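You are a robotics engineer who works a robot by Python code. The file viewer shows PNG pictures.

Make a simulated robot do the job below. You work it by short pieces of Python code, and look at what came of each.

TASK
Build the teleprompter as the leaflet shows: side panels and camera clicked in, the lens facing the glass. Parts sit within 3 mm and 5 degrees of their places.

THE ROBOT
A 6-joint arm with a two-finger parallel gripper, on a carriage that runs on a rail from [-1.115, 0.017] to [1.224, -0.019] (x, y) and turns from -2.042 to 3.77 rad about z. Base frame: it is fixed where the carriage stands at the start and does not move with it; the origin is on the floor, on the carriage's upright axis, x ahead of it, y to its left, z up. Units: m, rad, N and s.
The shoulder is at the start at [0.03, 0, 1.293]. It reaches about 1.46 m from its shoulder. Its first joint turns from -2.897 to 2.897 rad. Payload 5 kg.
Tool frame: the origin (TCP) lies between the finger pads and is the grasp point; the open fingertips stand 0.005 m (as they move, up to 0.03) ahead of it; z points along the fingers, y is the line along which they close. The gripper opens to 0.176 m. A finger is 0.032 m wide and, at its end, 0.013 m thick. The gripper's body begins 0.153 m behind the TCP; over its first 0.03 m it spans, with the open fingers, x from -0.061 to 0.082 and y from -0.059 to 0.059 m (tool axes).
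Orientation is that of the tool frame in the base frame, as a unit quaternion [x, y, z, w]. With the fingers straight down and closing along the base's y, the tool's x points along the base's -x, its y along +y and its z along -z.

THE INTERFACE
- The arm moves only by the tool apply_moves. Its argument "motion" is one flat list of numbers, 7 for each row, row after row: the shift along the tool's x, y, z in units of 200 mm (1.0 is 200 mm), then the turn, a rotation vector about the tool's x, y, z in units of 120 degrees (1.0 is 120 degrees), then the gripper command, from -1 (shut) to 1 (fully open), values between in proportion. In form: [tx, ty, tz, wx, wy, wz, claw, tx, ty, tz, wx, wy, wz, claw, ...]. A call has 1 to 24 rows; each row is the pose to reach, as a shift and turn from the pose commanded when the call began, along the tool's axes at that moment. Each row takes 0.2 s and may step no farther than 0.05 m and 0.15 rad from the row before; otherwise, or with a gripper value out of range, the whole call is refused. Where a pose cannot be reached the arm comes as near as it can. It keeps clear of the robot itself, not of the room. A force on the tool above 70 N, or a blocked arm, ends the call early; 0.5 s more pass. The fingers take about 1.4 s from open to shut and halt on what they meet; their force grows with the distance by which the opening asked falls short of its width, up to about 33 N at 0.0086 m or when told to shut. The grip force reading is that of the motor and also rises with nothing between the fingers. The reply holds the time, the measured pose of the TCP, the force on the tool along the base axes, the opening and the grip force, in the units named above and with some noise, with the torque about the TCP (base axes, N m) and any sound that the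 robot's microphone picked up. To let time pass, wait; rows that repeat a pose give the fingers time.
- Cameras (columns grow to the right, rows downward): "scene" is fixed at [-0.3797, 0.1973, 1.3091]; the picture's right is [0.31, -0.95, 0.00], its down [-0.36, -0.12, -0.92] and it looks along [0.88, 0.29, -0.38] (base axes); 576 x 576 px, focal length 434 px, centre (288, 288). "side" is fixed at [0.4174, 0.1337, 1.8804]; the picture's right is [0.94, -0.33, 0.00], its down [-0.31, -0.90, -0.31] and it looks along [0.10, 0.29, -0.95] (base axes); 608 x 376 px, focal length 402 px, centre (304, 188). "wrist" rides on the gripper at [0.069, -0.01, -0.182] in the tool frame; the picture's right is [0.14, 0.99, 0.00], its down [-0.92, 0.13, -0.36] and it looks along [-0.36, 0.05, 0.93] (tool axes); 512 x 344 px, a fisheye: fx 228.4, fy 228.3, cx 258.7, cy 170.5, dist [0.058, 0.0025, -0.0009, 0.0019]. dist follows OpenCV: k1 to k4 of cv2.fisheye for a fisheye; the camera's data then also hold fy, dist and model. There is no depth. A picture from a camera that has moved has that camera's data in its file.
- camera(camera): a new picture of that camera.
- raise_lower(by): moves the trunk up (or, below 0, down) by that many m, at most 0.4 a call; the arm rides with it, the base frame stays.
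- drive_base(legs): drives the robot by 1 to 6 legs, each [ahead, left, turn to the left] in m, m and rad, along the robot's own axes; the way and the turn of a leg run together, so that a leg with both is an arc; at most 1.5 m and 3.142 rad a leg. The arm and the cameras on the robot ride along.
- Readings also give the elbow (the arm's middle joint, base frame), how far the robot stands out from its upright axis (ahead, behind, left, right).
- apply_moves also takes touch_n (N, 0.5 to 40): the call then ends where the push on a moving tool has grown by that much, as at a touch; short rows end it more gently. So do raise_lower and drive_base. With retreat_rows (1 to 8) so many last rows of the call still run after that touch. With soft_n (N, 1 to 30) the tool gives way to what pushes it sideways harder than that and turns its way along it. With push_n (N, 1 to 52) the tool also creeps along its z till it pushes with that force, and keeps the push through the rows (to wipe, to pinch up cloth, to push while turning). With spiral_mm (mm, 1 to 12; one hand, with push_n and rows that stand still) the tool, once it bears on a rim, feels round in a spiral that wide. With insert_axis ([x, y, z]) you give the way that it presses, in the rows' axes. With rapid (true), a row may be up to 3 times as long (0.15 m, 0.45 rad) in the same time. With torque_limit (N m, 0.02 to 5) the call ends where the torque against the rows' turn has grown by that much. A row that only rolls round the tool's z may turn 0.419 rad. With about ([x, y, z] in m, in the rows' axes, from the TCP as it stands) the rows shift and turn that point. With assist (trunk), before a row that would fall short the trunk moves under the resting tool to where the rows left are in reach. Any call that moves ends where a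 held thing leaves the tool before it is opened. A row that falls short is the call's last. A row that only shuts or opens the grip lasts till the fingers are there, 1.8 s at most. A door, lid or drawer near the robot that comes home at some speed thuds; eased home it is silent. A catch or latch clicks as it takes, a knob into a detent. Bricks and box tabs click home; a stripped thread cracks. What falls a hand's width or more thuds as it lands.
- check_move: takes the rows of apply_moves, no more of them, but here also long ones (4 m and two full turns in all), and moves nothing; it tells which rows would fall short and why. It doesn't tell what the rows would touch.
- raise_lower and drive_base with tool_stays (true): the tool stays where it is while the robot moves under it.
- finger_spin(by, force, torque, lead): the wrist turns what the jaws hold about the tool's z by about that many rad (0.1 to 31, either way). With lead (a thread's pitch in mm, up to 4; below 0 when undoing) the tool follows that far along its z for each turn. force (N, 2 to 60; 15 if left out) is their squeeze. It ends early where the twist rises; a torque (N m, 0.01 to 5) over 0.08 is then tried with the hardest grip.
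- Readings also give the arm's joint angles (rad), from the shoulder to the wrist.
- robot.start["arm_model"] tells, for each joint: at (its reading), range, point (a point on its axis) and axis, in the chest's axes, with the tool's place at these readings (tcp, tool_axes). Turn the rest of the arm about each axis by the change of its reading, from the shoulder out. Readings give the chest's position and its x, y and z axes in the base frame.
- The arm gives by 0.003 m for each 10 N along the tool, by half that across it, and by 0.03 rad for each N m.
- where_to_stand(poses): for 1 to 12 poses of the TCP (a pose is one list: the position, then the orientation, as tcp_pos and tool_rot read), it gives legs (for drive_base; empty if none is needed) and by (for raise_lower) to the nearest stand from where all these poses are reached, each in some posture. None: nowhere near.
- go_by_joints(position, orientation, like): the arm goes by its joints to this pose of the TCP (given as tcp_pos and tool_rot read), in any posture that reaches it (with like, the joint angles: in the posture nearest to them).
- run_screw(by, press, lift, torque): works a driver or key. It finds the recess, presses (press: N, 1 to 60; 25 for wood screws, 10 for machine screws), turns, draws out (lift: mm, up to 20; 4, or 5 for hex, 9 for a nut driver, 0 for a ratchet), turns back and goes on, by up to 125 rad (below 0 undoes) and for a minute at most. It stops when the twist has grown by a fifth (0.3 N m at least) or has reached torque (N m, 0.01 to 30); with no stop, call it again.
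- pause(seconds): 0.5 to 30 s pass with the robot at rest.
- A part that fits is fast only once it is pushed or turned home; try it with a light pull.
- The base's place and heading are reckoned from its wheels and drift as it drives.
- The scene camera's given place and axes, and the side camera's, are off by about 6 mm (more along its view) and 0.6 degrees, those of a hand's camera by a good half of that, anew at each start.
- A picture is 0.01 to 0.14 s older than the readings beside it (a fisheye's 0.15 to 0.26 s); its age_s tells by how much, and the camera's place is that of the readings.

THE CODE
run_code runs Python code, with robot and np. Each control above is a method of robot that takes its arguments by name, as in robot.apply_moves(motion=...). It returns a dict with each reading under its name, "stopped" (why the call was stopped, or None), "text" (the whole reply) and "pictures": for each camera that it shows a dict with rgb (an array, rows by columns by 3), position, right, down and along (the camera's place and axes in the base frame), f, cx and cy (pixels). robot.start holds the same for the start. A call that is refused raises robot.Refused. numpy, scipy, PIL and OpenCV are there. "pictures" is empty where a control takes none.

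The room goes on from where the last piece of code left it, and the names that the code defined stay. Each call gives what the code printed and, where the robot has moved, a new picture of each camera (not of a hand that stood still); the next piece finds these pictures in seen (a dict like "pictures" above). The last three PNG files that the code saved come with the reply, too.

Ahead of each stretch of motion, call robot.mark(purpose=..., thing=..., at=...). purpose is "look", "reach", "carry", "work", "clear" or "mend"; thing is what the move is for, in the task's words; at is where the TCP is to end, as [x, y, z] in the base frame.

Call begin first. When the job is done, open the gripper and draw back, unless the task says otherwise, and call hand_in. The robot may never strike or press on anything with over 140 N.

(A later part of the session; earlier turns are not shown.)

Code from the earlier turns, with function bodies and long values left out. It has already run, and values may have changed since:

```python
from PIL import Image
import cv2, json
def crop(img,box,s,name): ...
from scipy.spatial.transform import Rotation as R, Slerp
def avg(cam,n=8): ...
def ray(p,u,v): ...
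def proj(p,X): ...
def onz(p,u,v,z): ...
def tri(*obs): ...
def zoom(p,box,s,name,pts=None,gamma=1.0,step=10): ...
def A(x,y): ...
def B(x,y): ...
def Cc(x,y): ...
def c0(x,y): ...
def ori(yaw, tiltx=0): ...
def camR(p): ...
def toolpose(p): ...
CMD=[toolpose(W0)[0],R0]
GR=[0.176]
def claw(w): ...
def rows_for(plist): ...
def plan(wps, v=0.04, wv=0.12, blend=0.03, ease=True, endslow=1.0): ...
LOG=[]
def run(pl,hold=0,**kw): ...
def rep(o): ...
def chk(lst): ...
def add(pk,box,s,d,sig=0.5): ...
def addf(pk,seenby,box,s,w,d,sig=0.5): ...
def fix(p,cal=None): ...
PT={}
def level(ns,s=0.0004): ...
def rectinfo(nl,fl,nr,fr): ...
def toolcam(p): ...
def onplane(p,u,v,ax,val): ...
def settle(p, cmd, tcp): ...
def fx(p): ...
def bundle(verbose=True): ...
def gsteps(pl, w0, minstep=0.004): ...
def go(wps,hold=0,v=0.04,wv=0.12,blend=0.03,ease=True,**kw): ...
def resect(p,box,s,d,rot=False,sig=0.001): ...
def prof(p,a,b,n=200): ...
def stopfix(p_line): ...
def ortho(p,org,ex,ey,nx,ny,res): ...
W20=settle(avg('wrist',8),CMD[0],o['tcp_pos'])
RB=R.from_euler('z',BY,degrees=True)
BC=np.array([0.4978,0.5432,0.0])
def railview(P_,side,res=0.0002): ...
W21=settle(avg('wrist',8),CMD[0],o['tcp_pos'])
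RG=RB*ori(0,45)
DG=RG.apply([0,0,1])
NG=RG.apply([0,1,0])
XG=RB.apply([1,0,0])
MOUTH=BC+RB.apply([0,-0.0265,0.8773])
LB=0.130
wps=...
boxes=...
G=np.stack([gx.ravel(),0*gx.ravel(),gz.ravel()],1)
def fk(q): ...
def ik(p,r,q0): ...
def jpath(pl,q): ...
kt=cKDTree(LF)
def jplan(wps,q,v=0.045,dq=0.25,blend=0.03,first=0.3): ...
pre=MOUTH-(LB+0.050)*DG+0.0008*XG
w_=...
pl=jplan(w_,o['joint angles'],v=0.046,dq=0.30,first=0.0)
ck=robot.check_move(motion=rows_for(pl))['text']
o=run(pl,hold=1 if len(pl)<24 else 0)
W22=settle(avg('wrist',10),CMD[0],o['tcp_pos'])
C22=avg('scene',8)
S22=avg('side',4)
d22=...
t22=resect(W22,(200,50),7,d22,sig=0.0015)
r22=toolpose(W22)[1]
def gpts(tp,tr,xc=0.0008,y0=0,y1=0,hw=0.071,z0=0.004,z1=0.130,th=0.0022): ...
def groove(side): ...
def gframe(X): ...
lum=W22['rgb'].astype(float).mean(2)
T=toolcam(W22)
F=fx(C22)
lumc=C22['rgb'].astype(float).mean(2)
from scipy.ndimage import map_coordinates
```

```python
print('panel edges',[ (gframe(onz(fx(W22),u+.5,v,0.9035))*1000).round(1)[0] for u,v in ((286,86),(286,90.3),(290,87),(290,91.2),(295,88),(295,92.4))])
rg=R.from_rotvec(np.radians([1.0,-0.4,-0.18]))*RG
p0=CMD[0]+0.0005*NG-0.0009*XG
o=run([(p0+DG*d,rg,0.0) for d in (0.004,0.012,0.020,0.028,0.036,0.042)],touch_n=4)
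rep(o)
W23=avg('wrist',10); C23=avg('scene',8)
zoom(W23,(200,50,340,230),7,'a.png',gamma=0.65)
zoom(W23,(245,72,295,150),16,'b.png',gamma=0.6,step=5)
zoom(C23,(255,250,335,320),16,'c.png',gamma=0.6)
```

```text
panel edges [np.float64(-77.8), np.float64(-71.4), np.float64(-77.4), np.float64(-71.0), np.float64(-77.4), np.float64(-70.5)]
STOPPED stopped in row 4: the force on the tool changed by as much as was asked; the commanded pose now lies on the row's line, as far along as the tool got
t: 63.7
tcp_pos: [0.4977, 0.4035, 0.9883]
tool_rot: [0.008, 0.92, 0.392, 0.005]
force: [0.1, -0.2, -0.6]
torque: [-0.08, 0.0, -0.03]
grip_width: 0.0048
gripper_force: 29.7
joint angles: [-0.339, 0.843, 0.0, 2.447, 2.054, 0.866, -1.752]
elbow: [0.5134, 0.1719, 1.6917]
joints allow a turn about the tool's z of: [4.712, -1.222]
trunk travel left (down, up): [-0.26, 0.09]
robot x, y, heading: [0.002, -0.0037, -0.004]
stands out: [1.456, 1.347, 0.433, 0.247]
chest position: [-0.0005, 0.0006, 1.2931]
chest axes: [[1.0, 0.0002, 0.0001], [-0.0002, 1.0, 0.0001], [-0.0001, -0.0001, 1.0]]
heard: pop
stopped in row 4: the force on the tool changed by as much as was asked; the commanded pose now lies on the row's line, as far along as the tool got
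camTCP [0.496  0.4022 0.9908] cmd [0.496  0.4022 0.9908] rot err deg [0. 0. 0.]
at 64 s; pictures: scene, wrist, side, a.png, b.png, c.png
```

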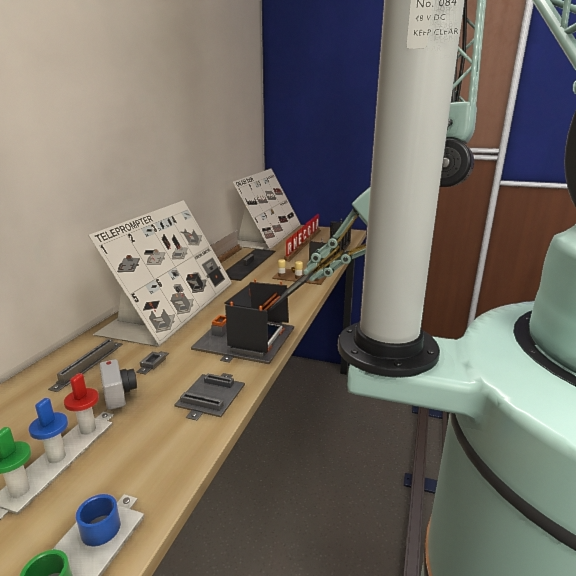

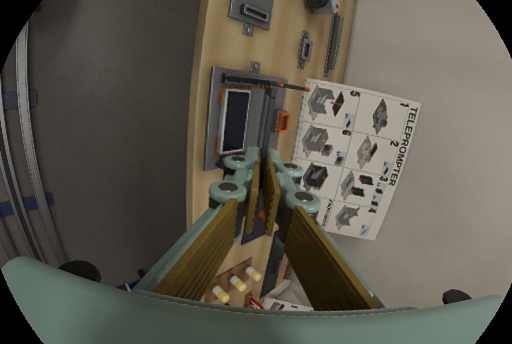

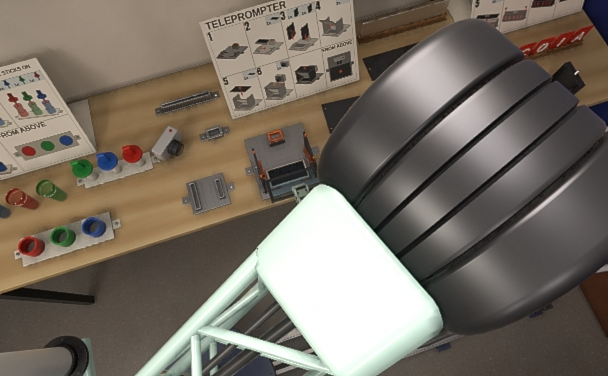

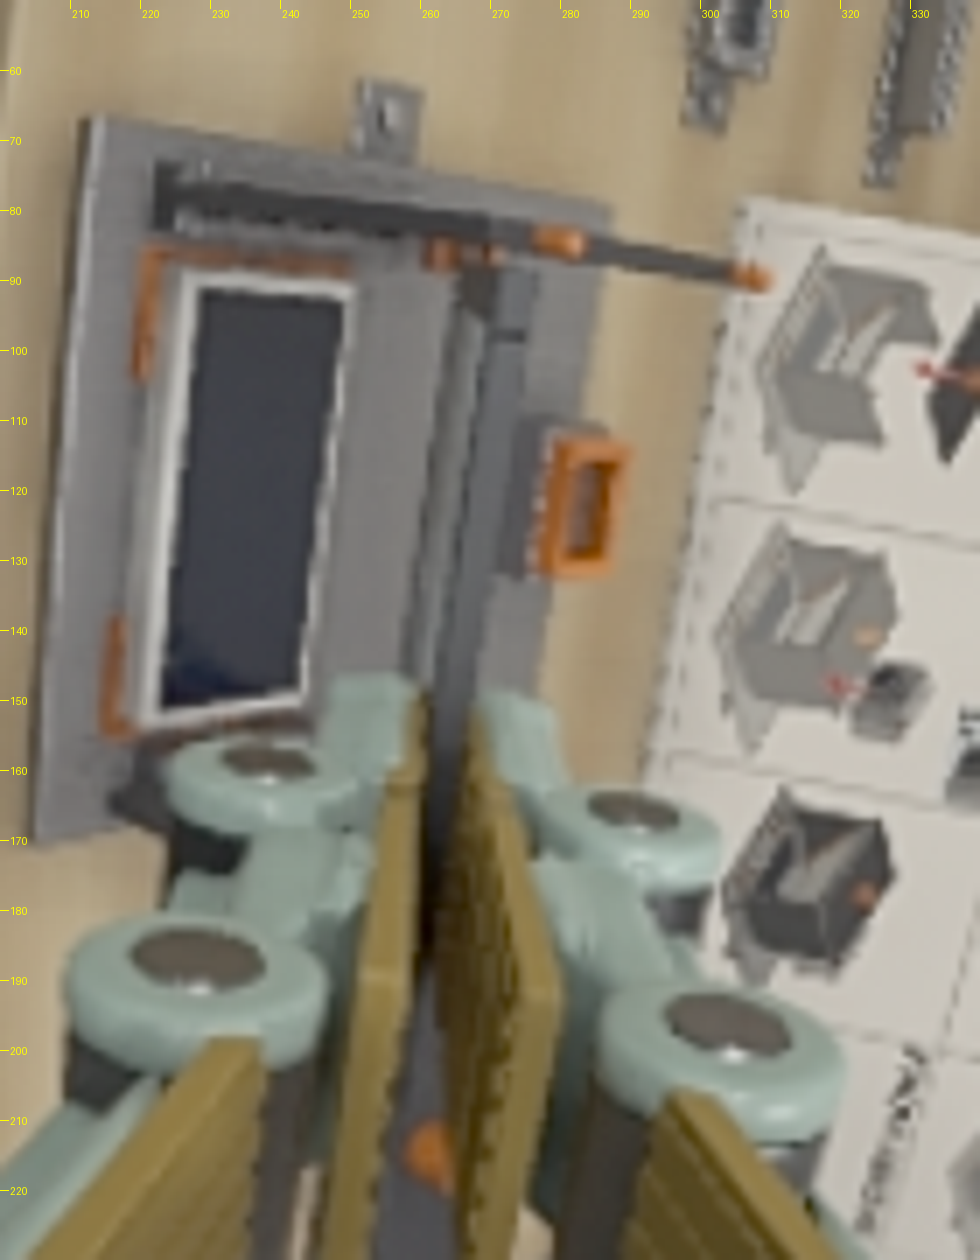

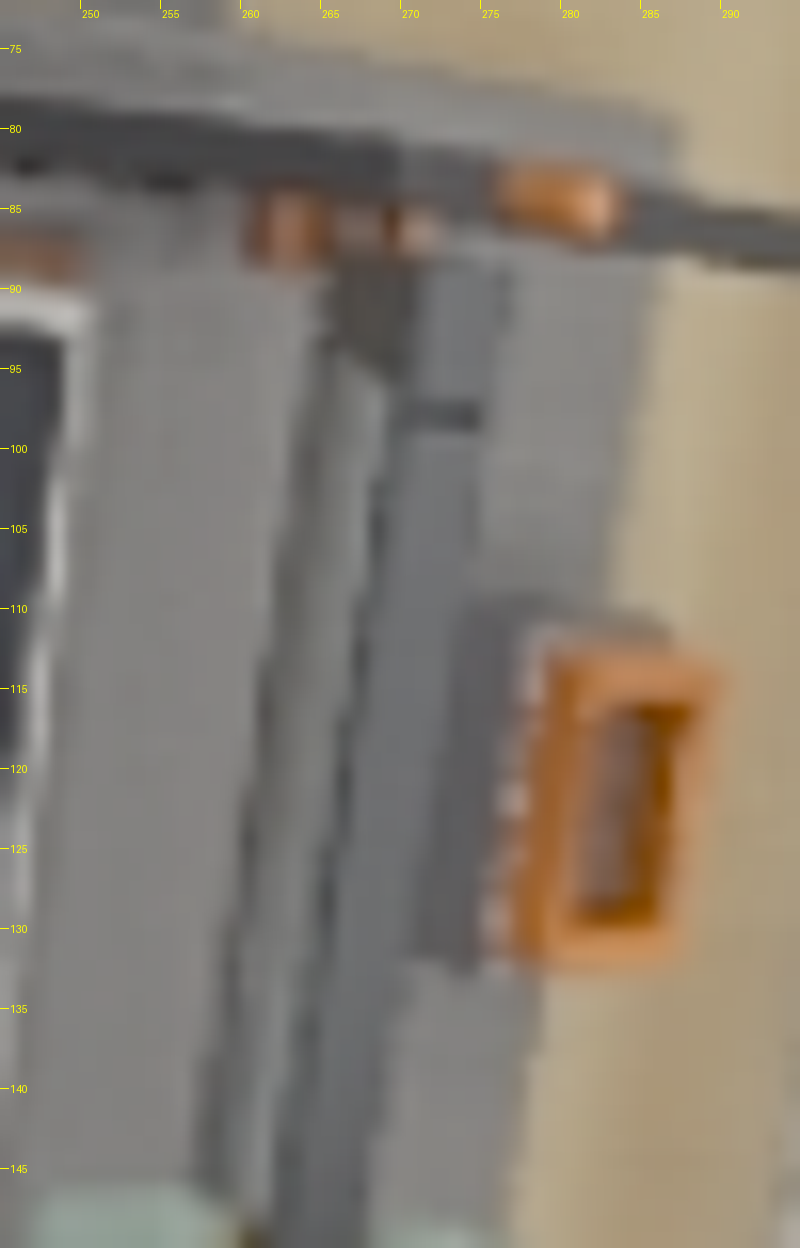

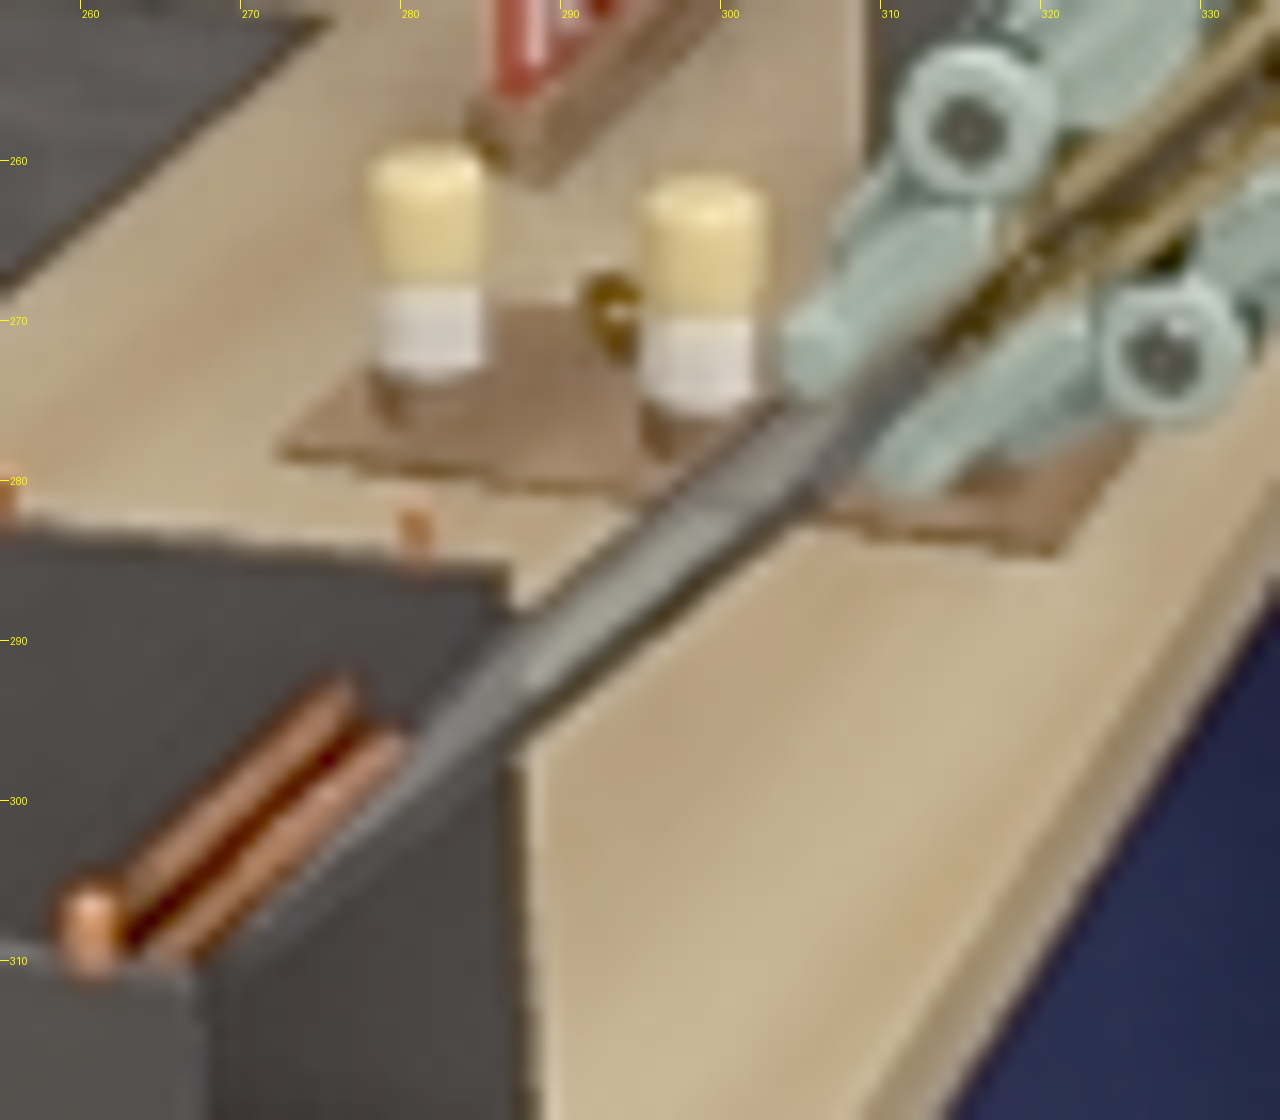

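```python
print(np.degrees((toolpose(W23)[1]*RG.inv()).as_rotvec()).round(2),np.degrees((r22*RG.inv()).as_rotvec()).round(2))
d23={'base near-left':(87,117),'base screwL':(387,118),'base far-left':(611,206),'base near-right':(38,842),'PL pin near':(574,242),'PL pin far':(762,281),'trayL near':(151,255),'trayL near tip':(141,378),'trayR near tip':(116,619),'trayR near':(111,732),'shoe fl':(630,447),'shoe fr':(611,577)}
t23=resect(W23,(200,50),7,d23,sig=0.0015); r23=toolpose(W23)[1]; print(t23.round(4))
print('model corners x,n,d (mm)\n',(gframe(gpts(t23,r23,th=0,y1=-0.0014)[::2])*1000).round(1))
S23=avg('side',8)
a=np.hstack([C22['rgb'][270:370,215:300],C23['rgb'][270:370,215:300]]); zoom(a,(0,0,170,100),9,'a.png',gamma=0.6,step=1000)
a=np.hstack([S22['rgb'][125:215,240:330],S23['rgb'][125:215,240:330]]); zoom(a,(0,0,180,90),8,'b.png',gamma=0.6,step=1000)
```

```text
[ 1.04 -0.11 -0.4 ] [-0.38  0.4   0.18]
off [ 2.6  0.6 -1.1] res px [ 0.8  0.   0.4  0.1  0.3 -0.1 -0.4  0.6 -1.   0.4  0.3  0.2  0.3 -0.4
 -0.2  0.1  0.  -0.4  0.  -0.   0.1 -0.4 -0.5 -0.2]
[0.4986 0.4028 0.9897]
model corners x,n,d (mm)
 [[ -68.9   -0.7 -155.5]
 [ -68.1    0.2  -29.5]
 [  73.1   -1.2 -156.4]
 [  73.9   -0.3  -30.4]]
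at 64 s; pictures: a.png, b.png
```

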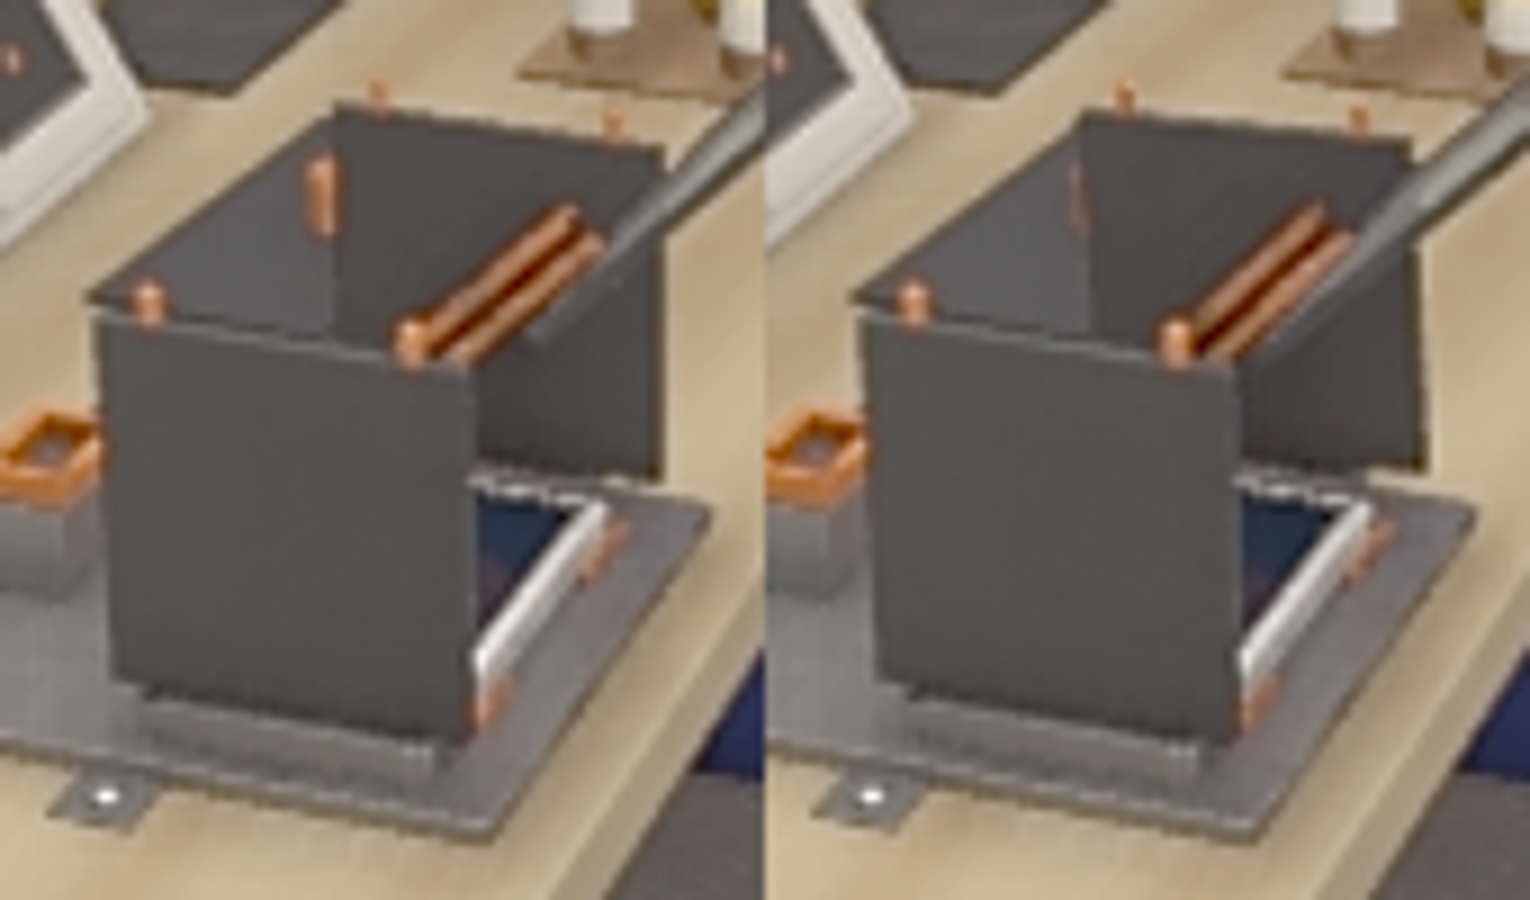

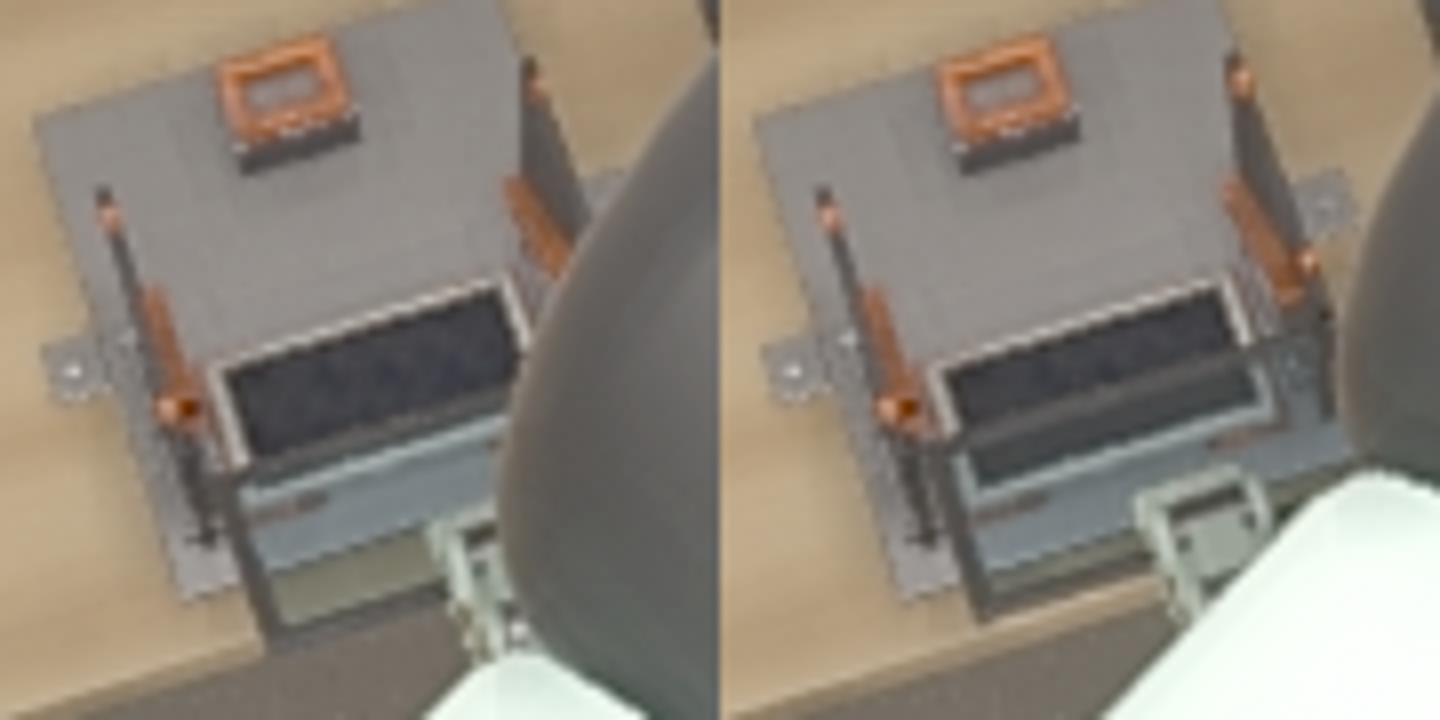

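```python
m=(np.array(o['tcp_pos'])+t23*2)/3; CMD[0]=p0+DG*((m-p0)@DG); CMD[1]=rg; print(CMD[0])
rs_=ori(-0.85,0.6); hov=np.array([0.2778,0.8658,0.942])
w_=[(CMD[0]-0.028*DG,rg,0.0),(pre+[0,-0.008,0.034],RG,0.0),([0.49,0.59,1.075],RB*ori(0,20),0.0),([0.325,0.73,1.075],RB*ori(0,4),0.0),([0.2778,0.8658,1.0],rs_,0.0),(hov,rs_,0.0)]
pl=jplan(w_,o['joint angles'],v=0.046,dq=0.30,first=0.0,blend=0.02); print(len(pl))
for k,(lo,hi) in boxes.items():
    ds=[np.linalg.norm(np.maximum(0,np.maximum(lo-(p+r.apply(G)),(p+r.apply(G))-hi)),axis=1).min() for p,r,w in pl]; print(k,np.round(ds[:8],3),min(ds[8:]))
print('leaflet',min(kt.query(p+r.apply(G))[0].min() for p,r,w in pl))
assert len(pl)<=23
ck=robot.check_move(motion=rows_for(pl))['text']; print(ck); assert ck.startswith('every')
robot.mark(purpose='mend',thing='glass',at=[0.2778,0.8658,0.914])
o=run(pl,hold=1); rep(o)
W24=avg('wrist',10); C24=avg('scene',8); S24=avg('side',6)
zoom(W24,(0,0,512,344),3,'a.png',step=20,gamma=0.8)
zoom(W24,(240,60,295,150),14,'b.png',gamma=0.6,step=5)
zoom(C24,(35,290,135,400),10,'c.png',gamma=0.7)
```

```text
[0.49563937 0.40431018 0.9904137 ]
20
cam [0.276 0.289 0.288 0.264 0.244 0.231 0.223 0.218] 0.06758983695148332
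PL [0.    0.017 0.034 0.034 0.035 0.037 0.04  0.048] 0.05906826253236731
PR [0.001 0.018 0.034 0.034 0.035 0.037 0.04  0.048] 0.059887849168914056
stick [0.35  0.357 0.352 0.333 0.317 0.307 0.301 0.297] 0.1109816668867463
leaflet 0.028864527874002763
every row is in reach
t: 68.2
tcp_pos: [0.2768, 0.8632, 0.9395]
tool_rot: [0.008, 1.0, 0.011, 0.0]
force: [-0.1, -0.6, -1.3]
torque: [-0.03, 0.0, -0.01]
grip_width: 0.0048
gripper_force: 29.7
joint angles: [-1.29, 0.986, 0.0, 1.491, 0.012, 0.649, 1.295]
elbow: [0.1837, 0.5438, 1.6138]
joints allow a turn about the tool's z of: [1.571, -4.189]
trunk travel left (down, up): [-0.26, 0.09]
robot x, y, heading: [0.002, -0.0037, -0.004]
stands out: [1.456, 1.347, 0.925, 0.247]
chest position: [-0.0005, 0.0005, 1.2932]
chest axes: [[1.0, 0.0, 0.0], [0.0, 1.0, 0.0002], [0.0, -0.0002, 1.0]]
camTCP [0.2758 0.8627 0.9386] cmd [0.2778 0.8658 0.942 ] rot err deg [0.44 0.02 0.09]
at 68 s; pictures: scene, wrist, side, a.png, b.png, c.png
```

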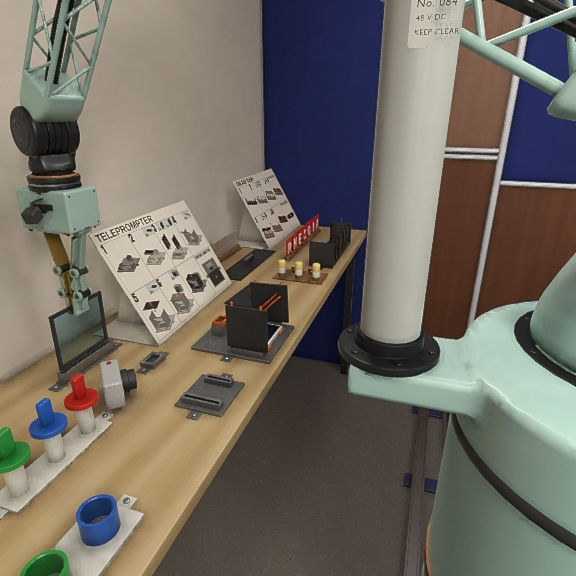

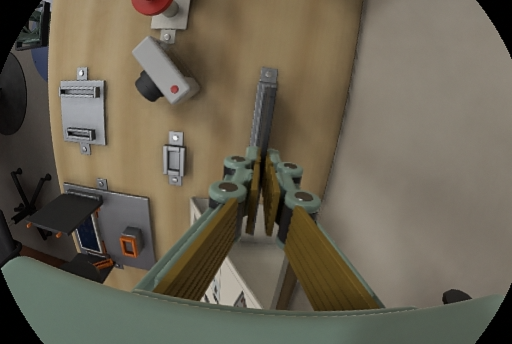

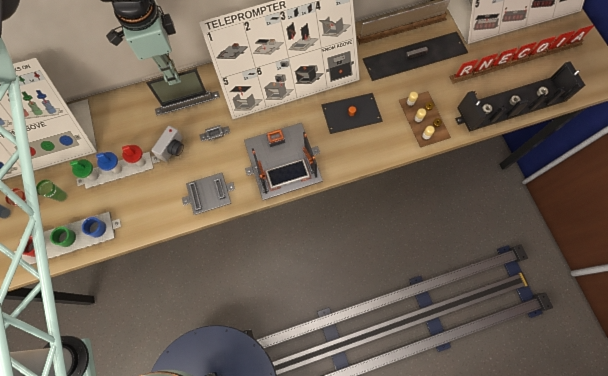

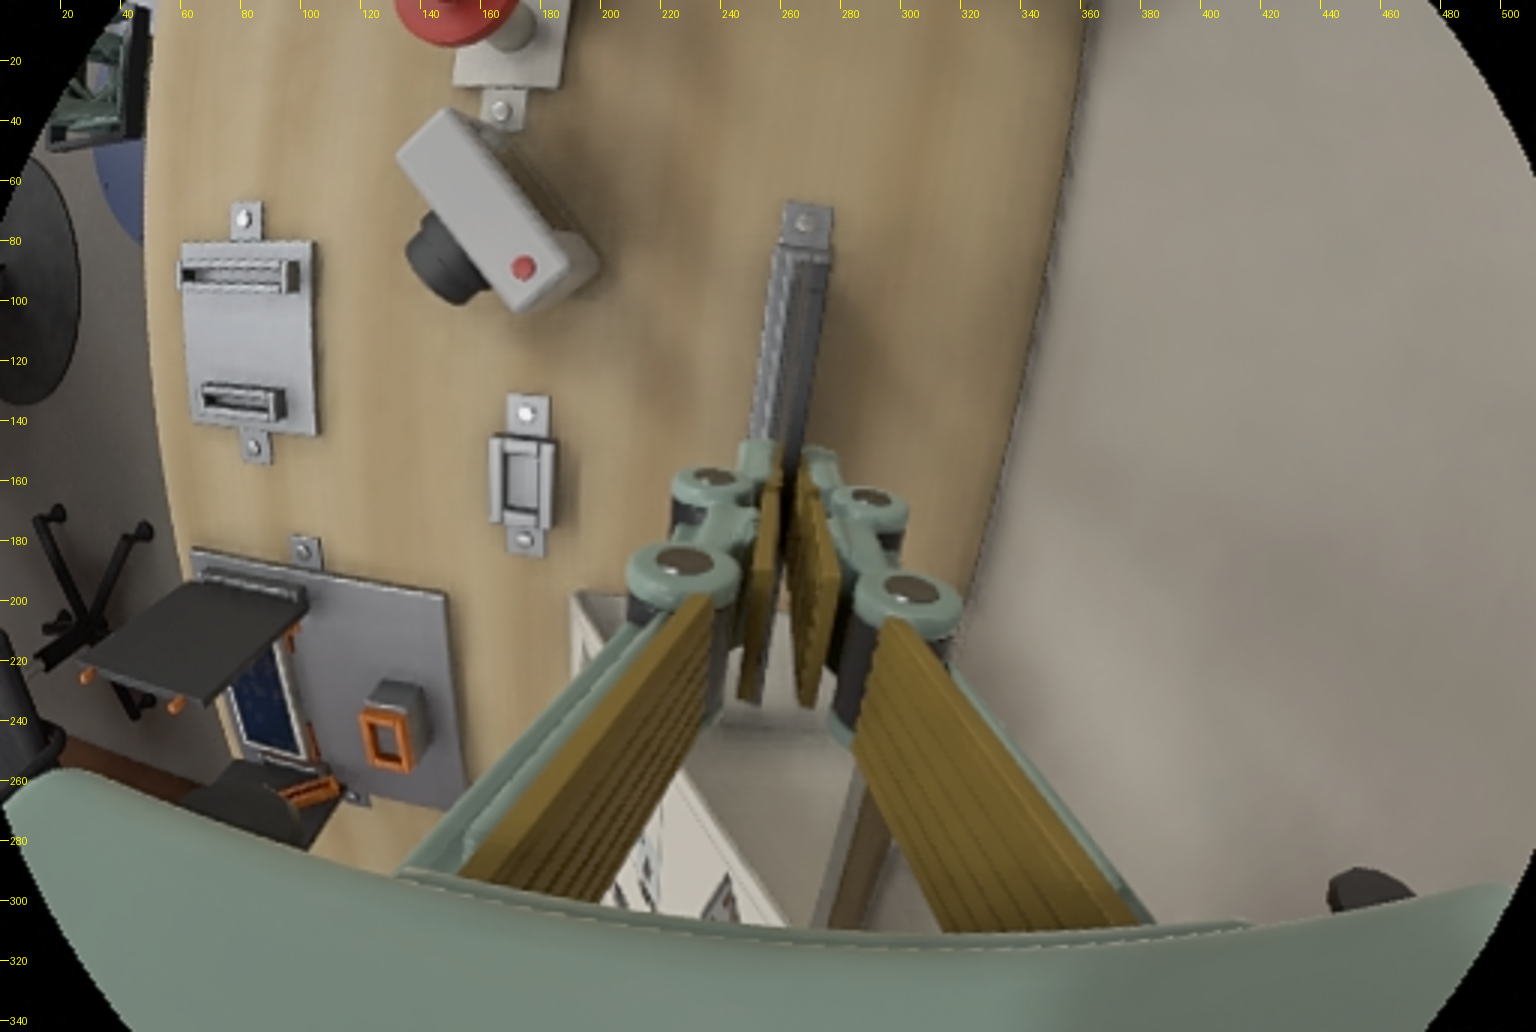

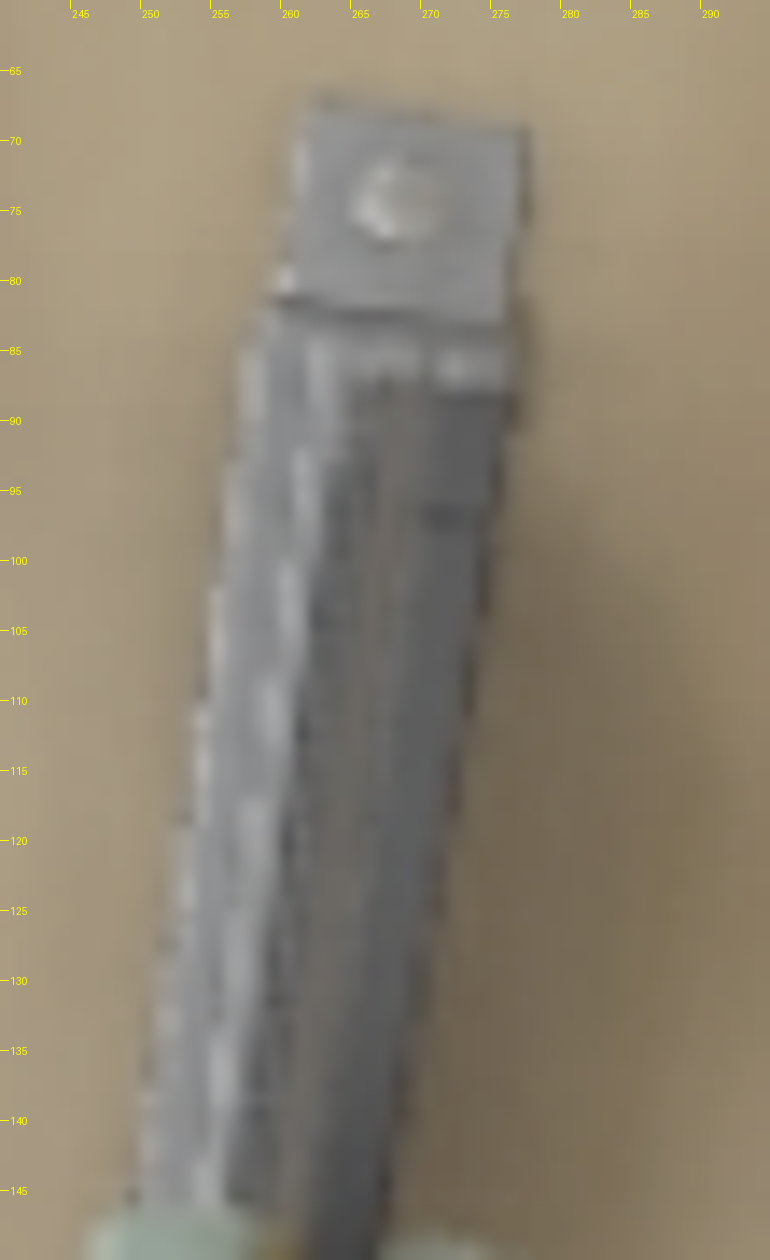

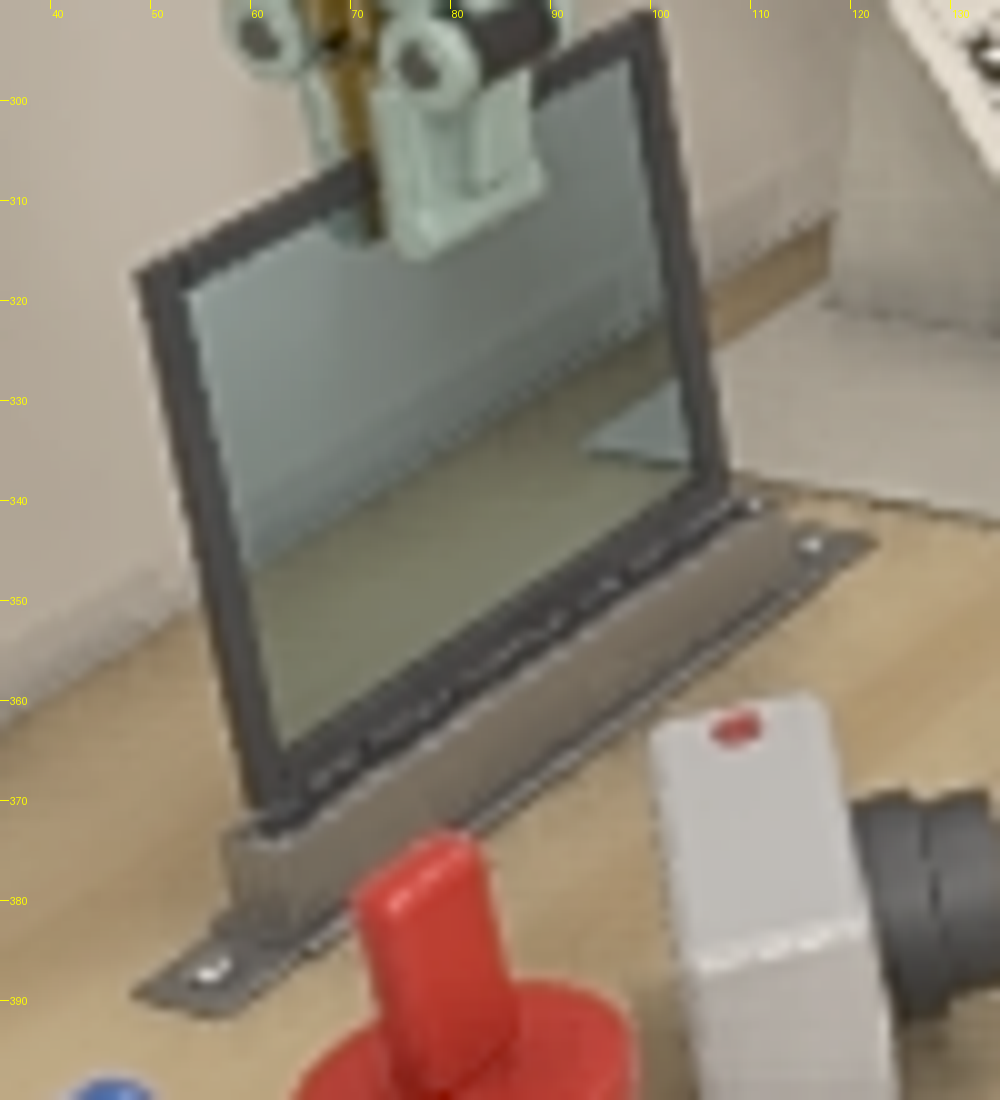

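```python
def refine(p,ref,n,half=7):
    # carry a point's pixel from a reference picture into p by warping through the level plane at the point
    X=PT[n] if isinstance(n,str) else np.asarray(n); res=0.0004; N=int(half*0.001/res*2)+1; M=N+24
    a=ortho(ref,X+np.array([-1,1,0])*res*(N//2),[1,0,0],[0,-1,0],N,N,res).astype(np.float32)
    b=ortho(p,X+np.array([-1,1,0])*res*(M//2),[1,0,0],[0,-1,0],M,M,res).astype(np.float32)
    c=cv2.matchTemplate(b,a,cv2.TM_CCOEFF_NORMED); j,i=np.unravel_index(c.argmax(),c.shape)
    def sub(v): 
        d=v[0]-2*v[1]+v[2]; return 0.5*(v[0]-v[2])/d if d<0 else 0
    di=sub(c[j,i-1:i+2]) if 0<i<c.shape[1]-1 else 0; dj=sub(c[j-1:j+2,i]) if 0<j<c.shape[0]-1 else 0
    return proj(p,X+np.array([i+di-12,-(j+dj-12),0])*res),float(c.max())
def autoresect(p,ref,ns,half=12,sig=0.002,quiet=False):
    p['off']=np.zeros(3); d={}
    for n in ns:
        uv,c=refine(fx(p),fx(ref),n,half)
        if c>0.7: d[n]=tuple(uv)
    print(list(d)); return resect(p,(0,0),1,d,sig=sig)
ns=['glass screwL','sock screwL','sock screwR','rack screwL','rack screwR','base screwL','cam button','base far-left','cam top fl']
t21=autoresect(W21,W20,ns); t24=autoresect(W24,W20,ns); r21=toolpose(W21)[1]; r24=toolpose(W24)[1]
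print(t21.round(4),t24.round(4))
print('bottom in stand',(t21+r21.apply([0.071,-0.0014,0.13])).round(4),(t21+r21.apply([-0.071,-0.0014,0.13])).round(4))
print('bottom now',(t24+r24.apply([0.071,-0.0014,0.13])).round(4),(t24+r24.apply([-0.071,-0.0014,0.13])).round(4))
ims=[ortho(fx(P_),[0.175,0.885,0.805],[1,0,0],[0,-1,0],1300,400,0.0001) for P_ in (W20,W21,W24)]
im=np.vstack(ims); im=(255*(im/255.)**0.6).astype(np.uint8)
for k in range(3):
    for x in range(0,1300,8): im[int(k*400+(0.885-(0.8672-(0.175+x*1e-4-0.1858)*0.0147))/1e-4),x]=[0,255,0]
im[::6,310]=[0,255,0]
Image.fromarray(im).save('a.png')
a=np.hstack([C22['rgb'][270:340,240:300],C24['rgb'][270:340,240:300]]); zoom(a,(0,0,120,70),12,'b.png',gamma=0.6,step=1000)
```

```text
['glass screwL', 'sock screwL', 'sock screwR', 'rack screwL', 'rack screwR', 'base screwL', 'cam button', 'base far-left', 'cam top fl']
off [0.9 1.1 0.9] res px [ 0.2 -0.4 -0.1  0.   0.3  0.3  0.3  0.2  0.6  0.2  0.3 -0.1 -0.5 -0.2
  0.   0.  -0.5 -0. ]
['glass screwL', 'sock screwL', 'sock screwR', 'rack screwL', 'rack screwR', 'base screwL', 'cam button', 'base far-left', 'cam top fl']
off [1.  1.7 2.1] res px [ 0.2 -0.2  0.   0.1  0.1  0.1  0.1  0.1  0.3  0.1  0.2  0.  -0.3 -0.1
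  0.1  0.1 -0.3 -0.1]
[0.2788 0.8676 0.9144] [0.2768 0.8644 0.9407]
bottom in stand [0.2078 0.8675 0.7844] [0.3498 0.8654 0.7844]
bottom now [0.2057 0.8663 0.8107] [0.3477 0.8644 0.8106]
at 68 s; pictures: a.png, b.png
```

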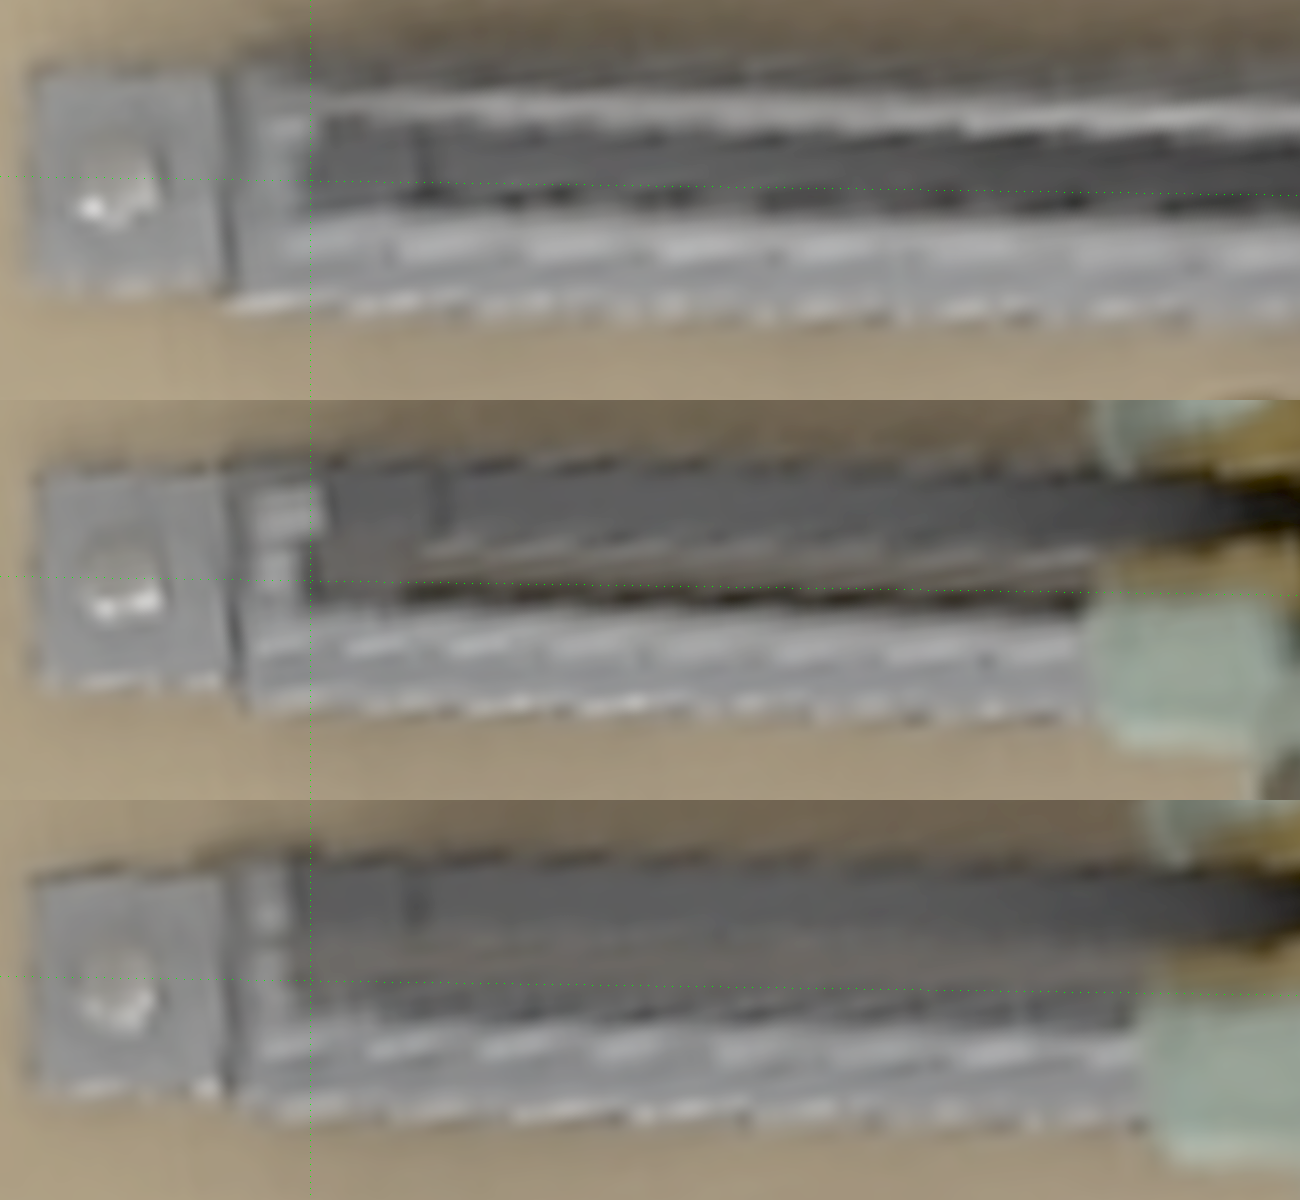

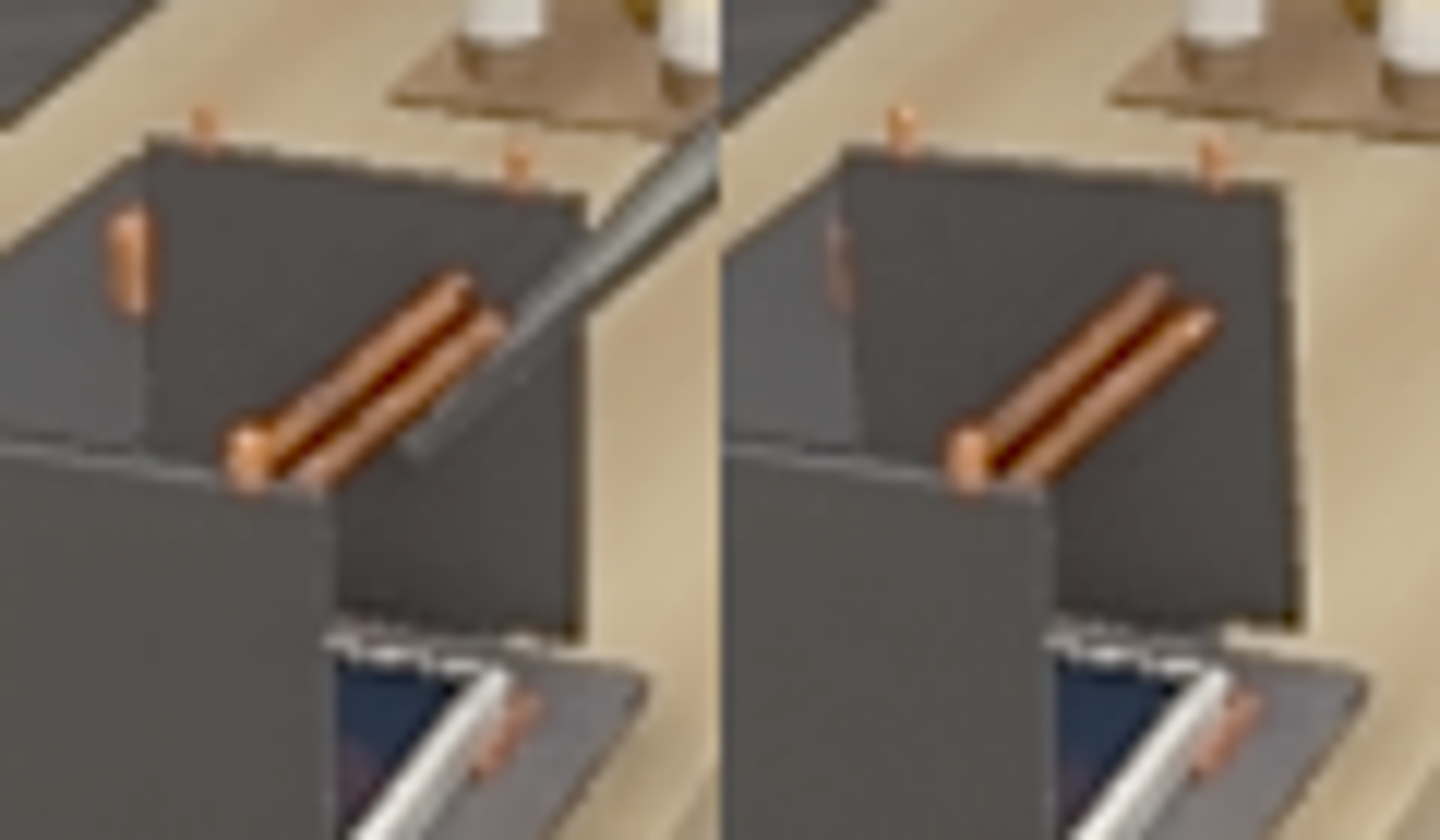

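```python
o=run([(CMD[0]+[0.0017,0.0010,-0.001],CMD[1],0.0)],hold=1); print(o['tcp_pos'],o['force'])
W25=avg('wrist',8); t25=autoresect(W25,W24,ns); r25=toolpose(W25)[1]
print('bottom now',(t25+r25.apply([0.071,-0.0014,0.13])).round(4),(t25+r25.apply([-0.071,-0.0014,0.13])).round(4))
```

```text
[0.2795, 0.8646, 0.9397] [0.8, -0.2, -1.1]
['glass screwL', 'sock screwL', 'sock screwR', 'rack screwL', 'rack screwR', 'base screwL', 'cam button', 'base far-left', 'cam top fl']
off [-1.   1.3 -1.3] res px [ 0.1 -0.4  0.   0.   0.2  0.5  0.4  0.1  0.6  0.1  0.3 -0.2 -0.5 -0.1
  0.3  0.1 -0.6 -0.1]
bottom now [0.2093 0.8672 0.8083] [0.3513 0.8652 0.8082]
at 69 s; pictures: scene, wrist, side
```

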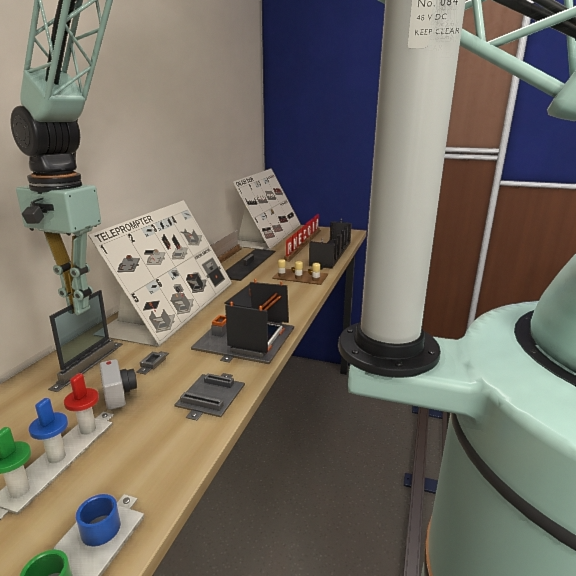

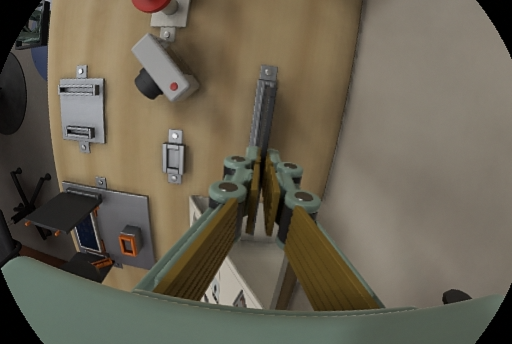

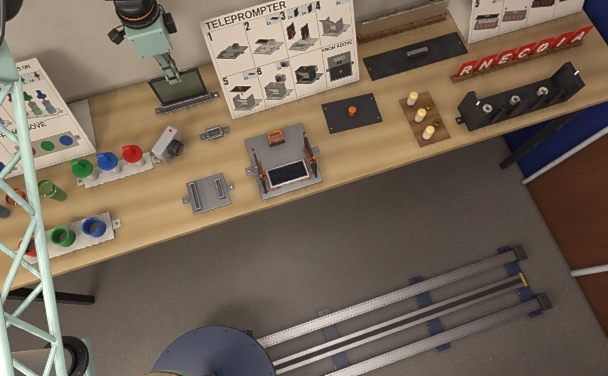

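```python
print(t25.round(4),np.degrees((r25*r24.inv()).as_rotvec()).round(2),LOG[-1]['joint angles'],LOG[-2]['joint angles'])
W25b=avg('wrist',10); W25b['off']=W25['off']; C25=avg('scene',8)
ims=[ortho(fx(P_),[0.175,0.885,0.805],[1,0,0],[0,-1,0],1300,400,0.0001) for P_ in (W21,W24,W25b)]
im=np.vstack(ims); im=(255*(im/255.)**0.6).astype(np.uint8); im[::6,310]=[0,255,0]
Image.fromarray(im).save('a.png')
zoom(C25,(45,325,125,390),16,'c.png',gamma=0.7)
```

```text
[0.2804 0.8664 0.9383] [-0.5  -0.02 -0.07] [-1.288, 0.99, 0.0, 1.475, 0.007, 0.665, 1.297] [-1.29, 0.986, 0.0, 1.491, 0.012, 0.649, 1.295]
at 69 s; pictures: a.png, c.png
```

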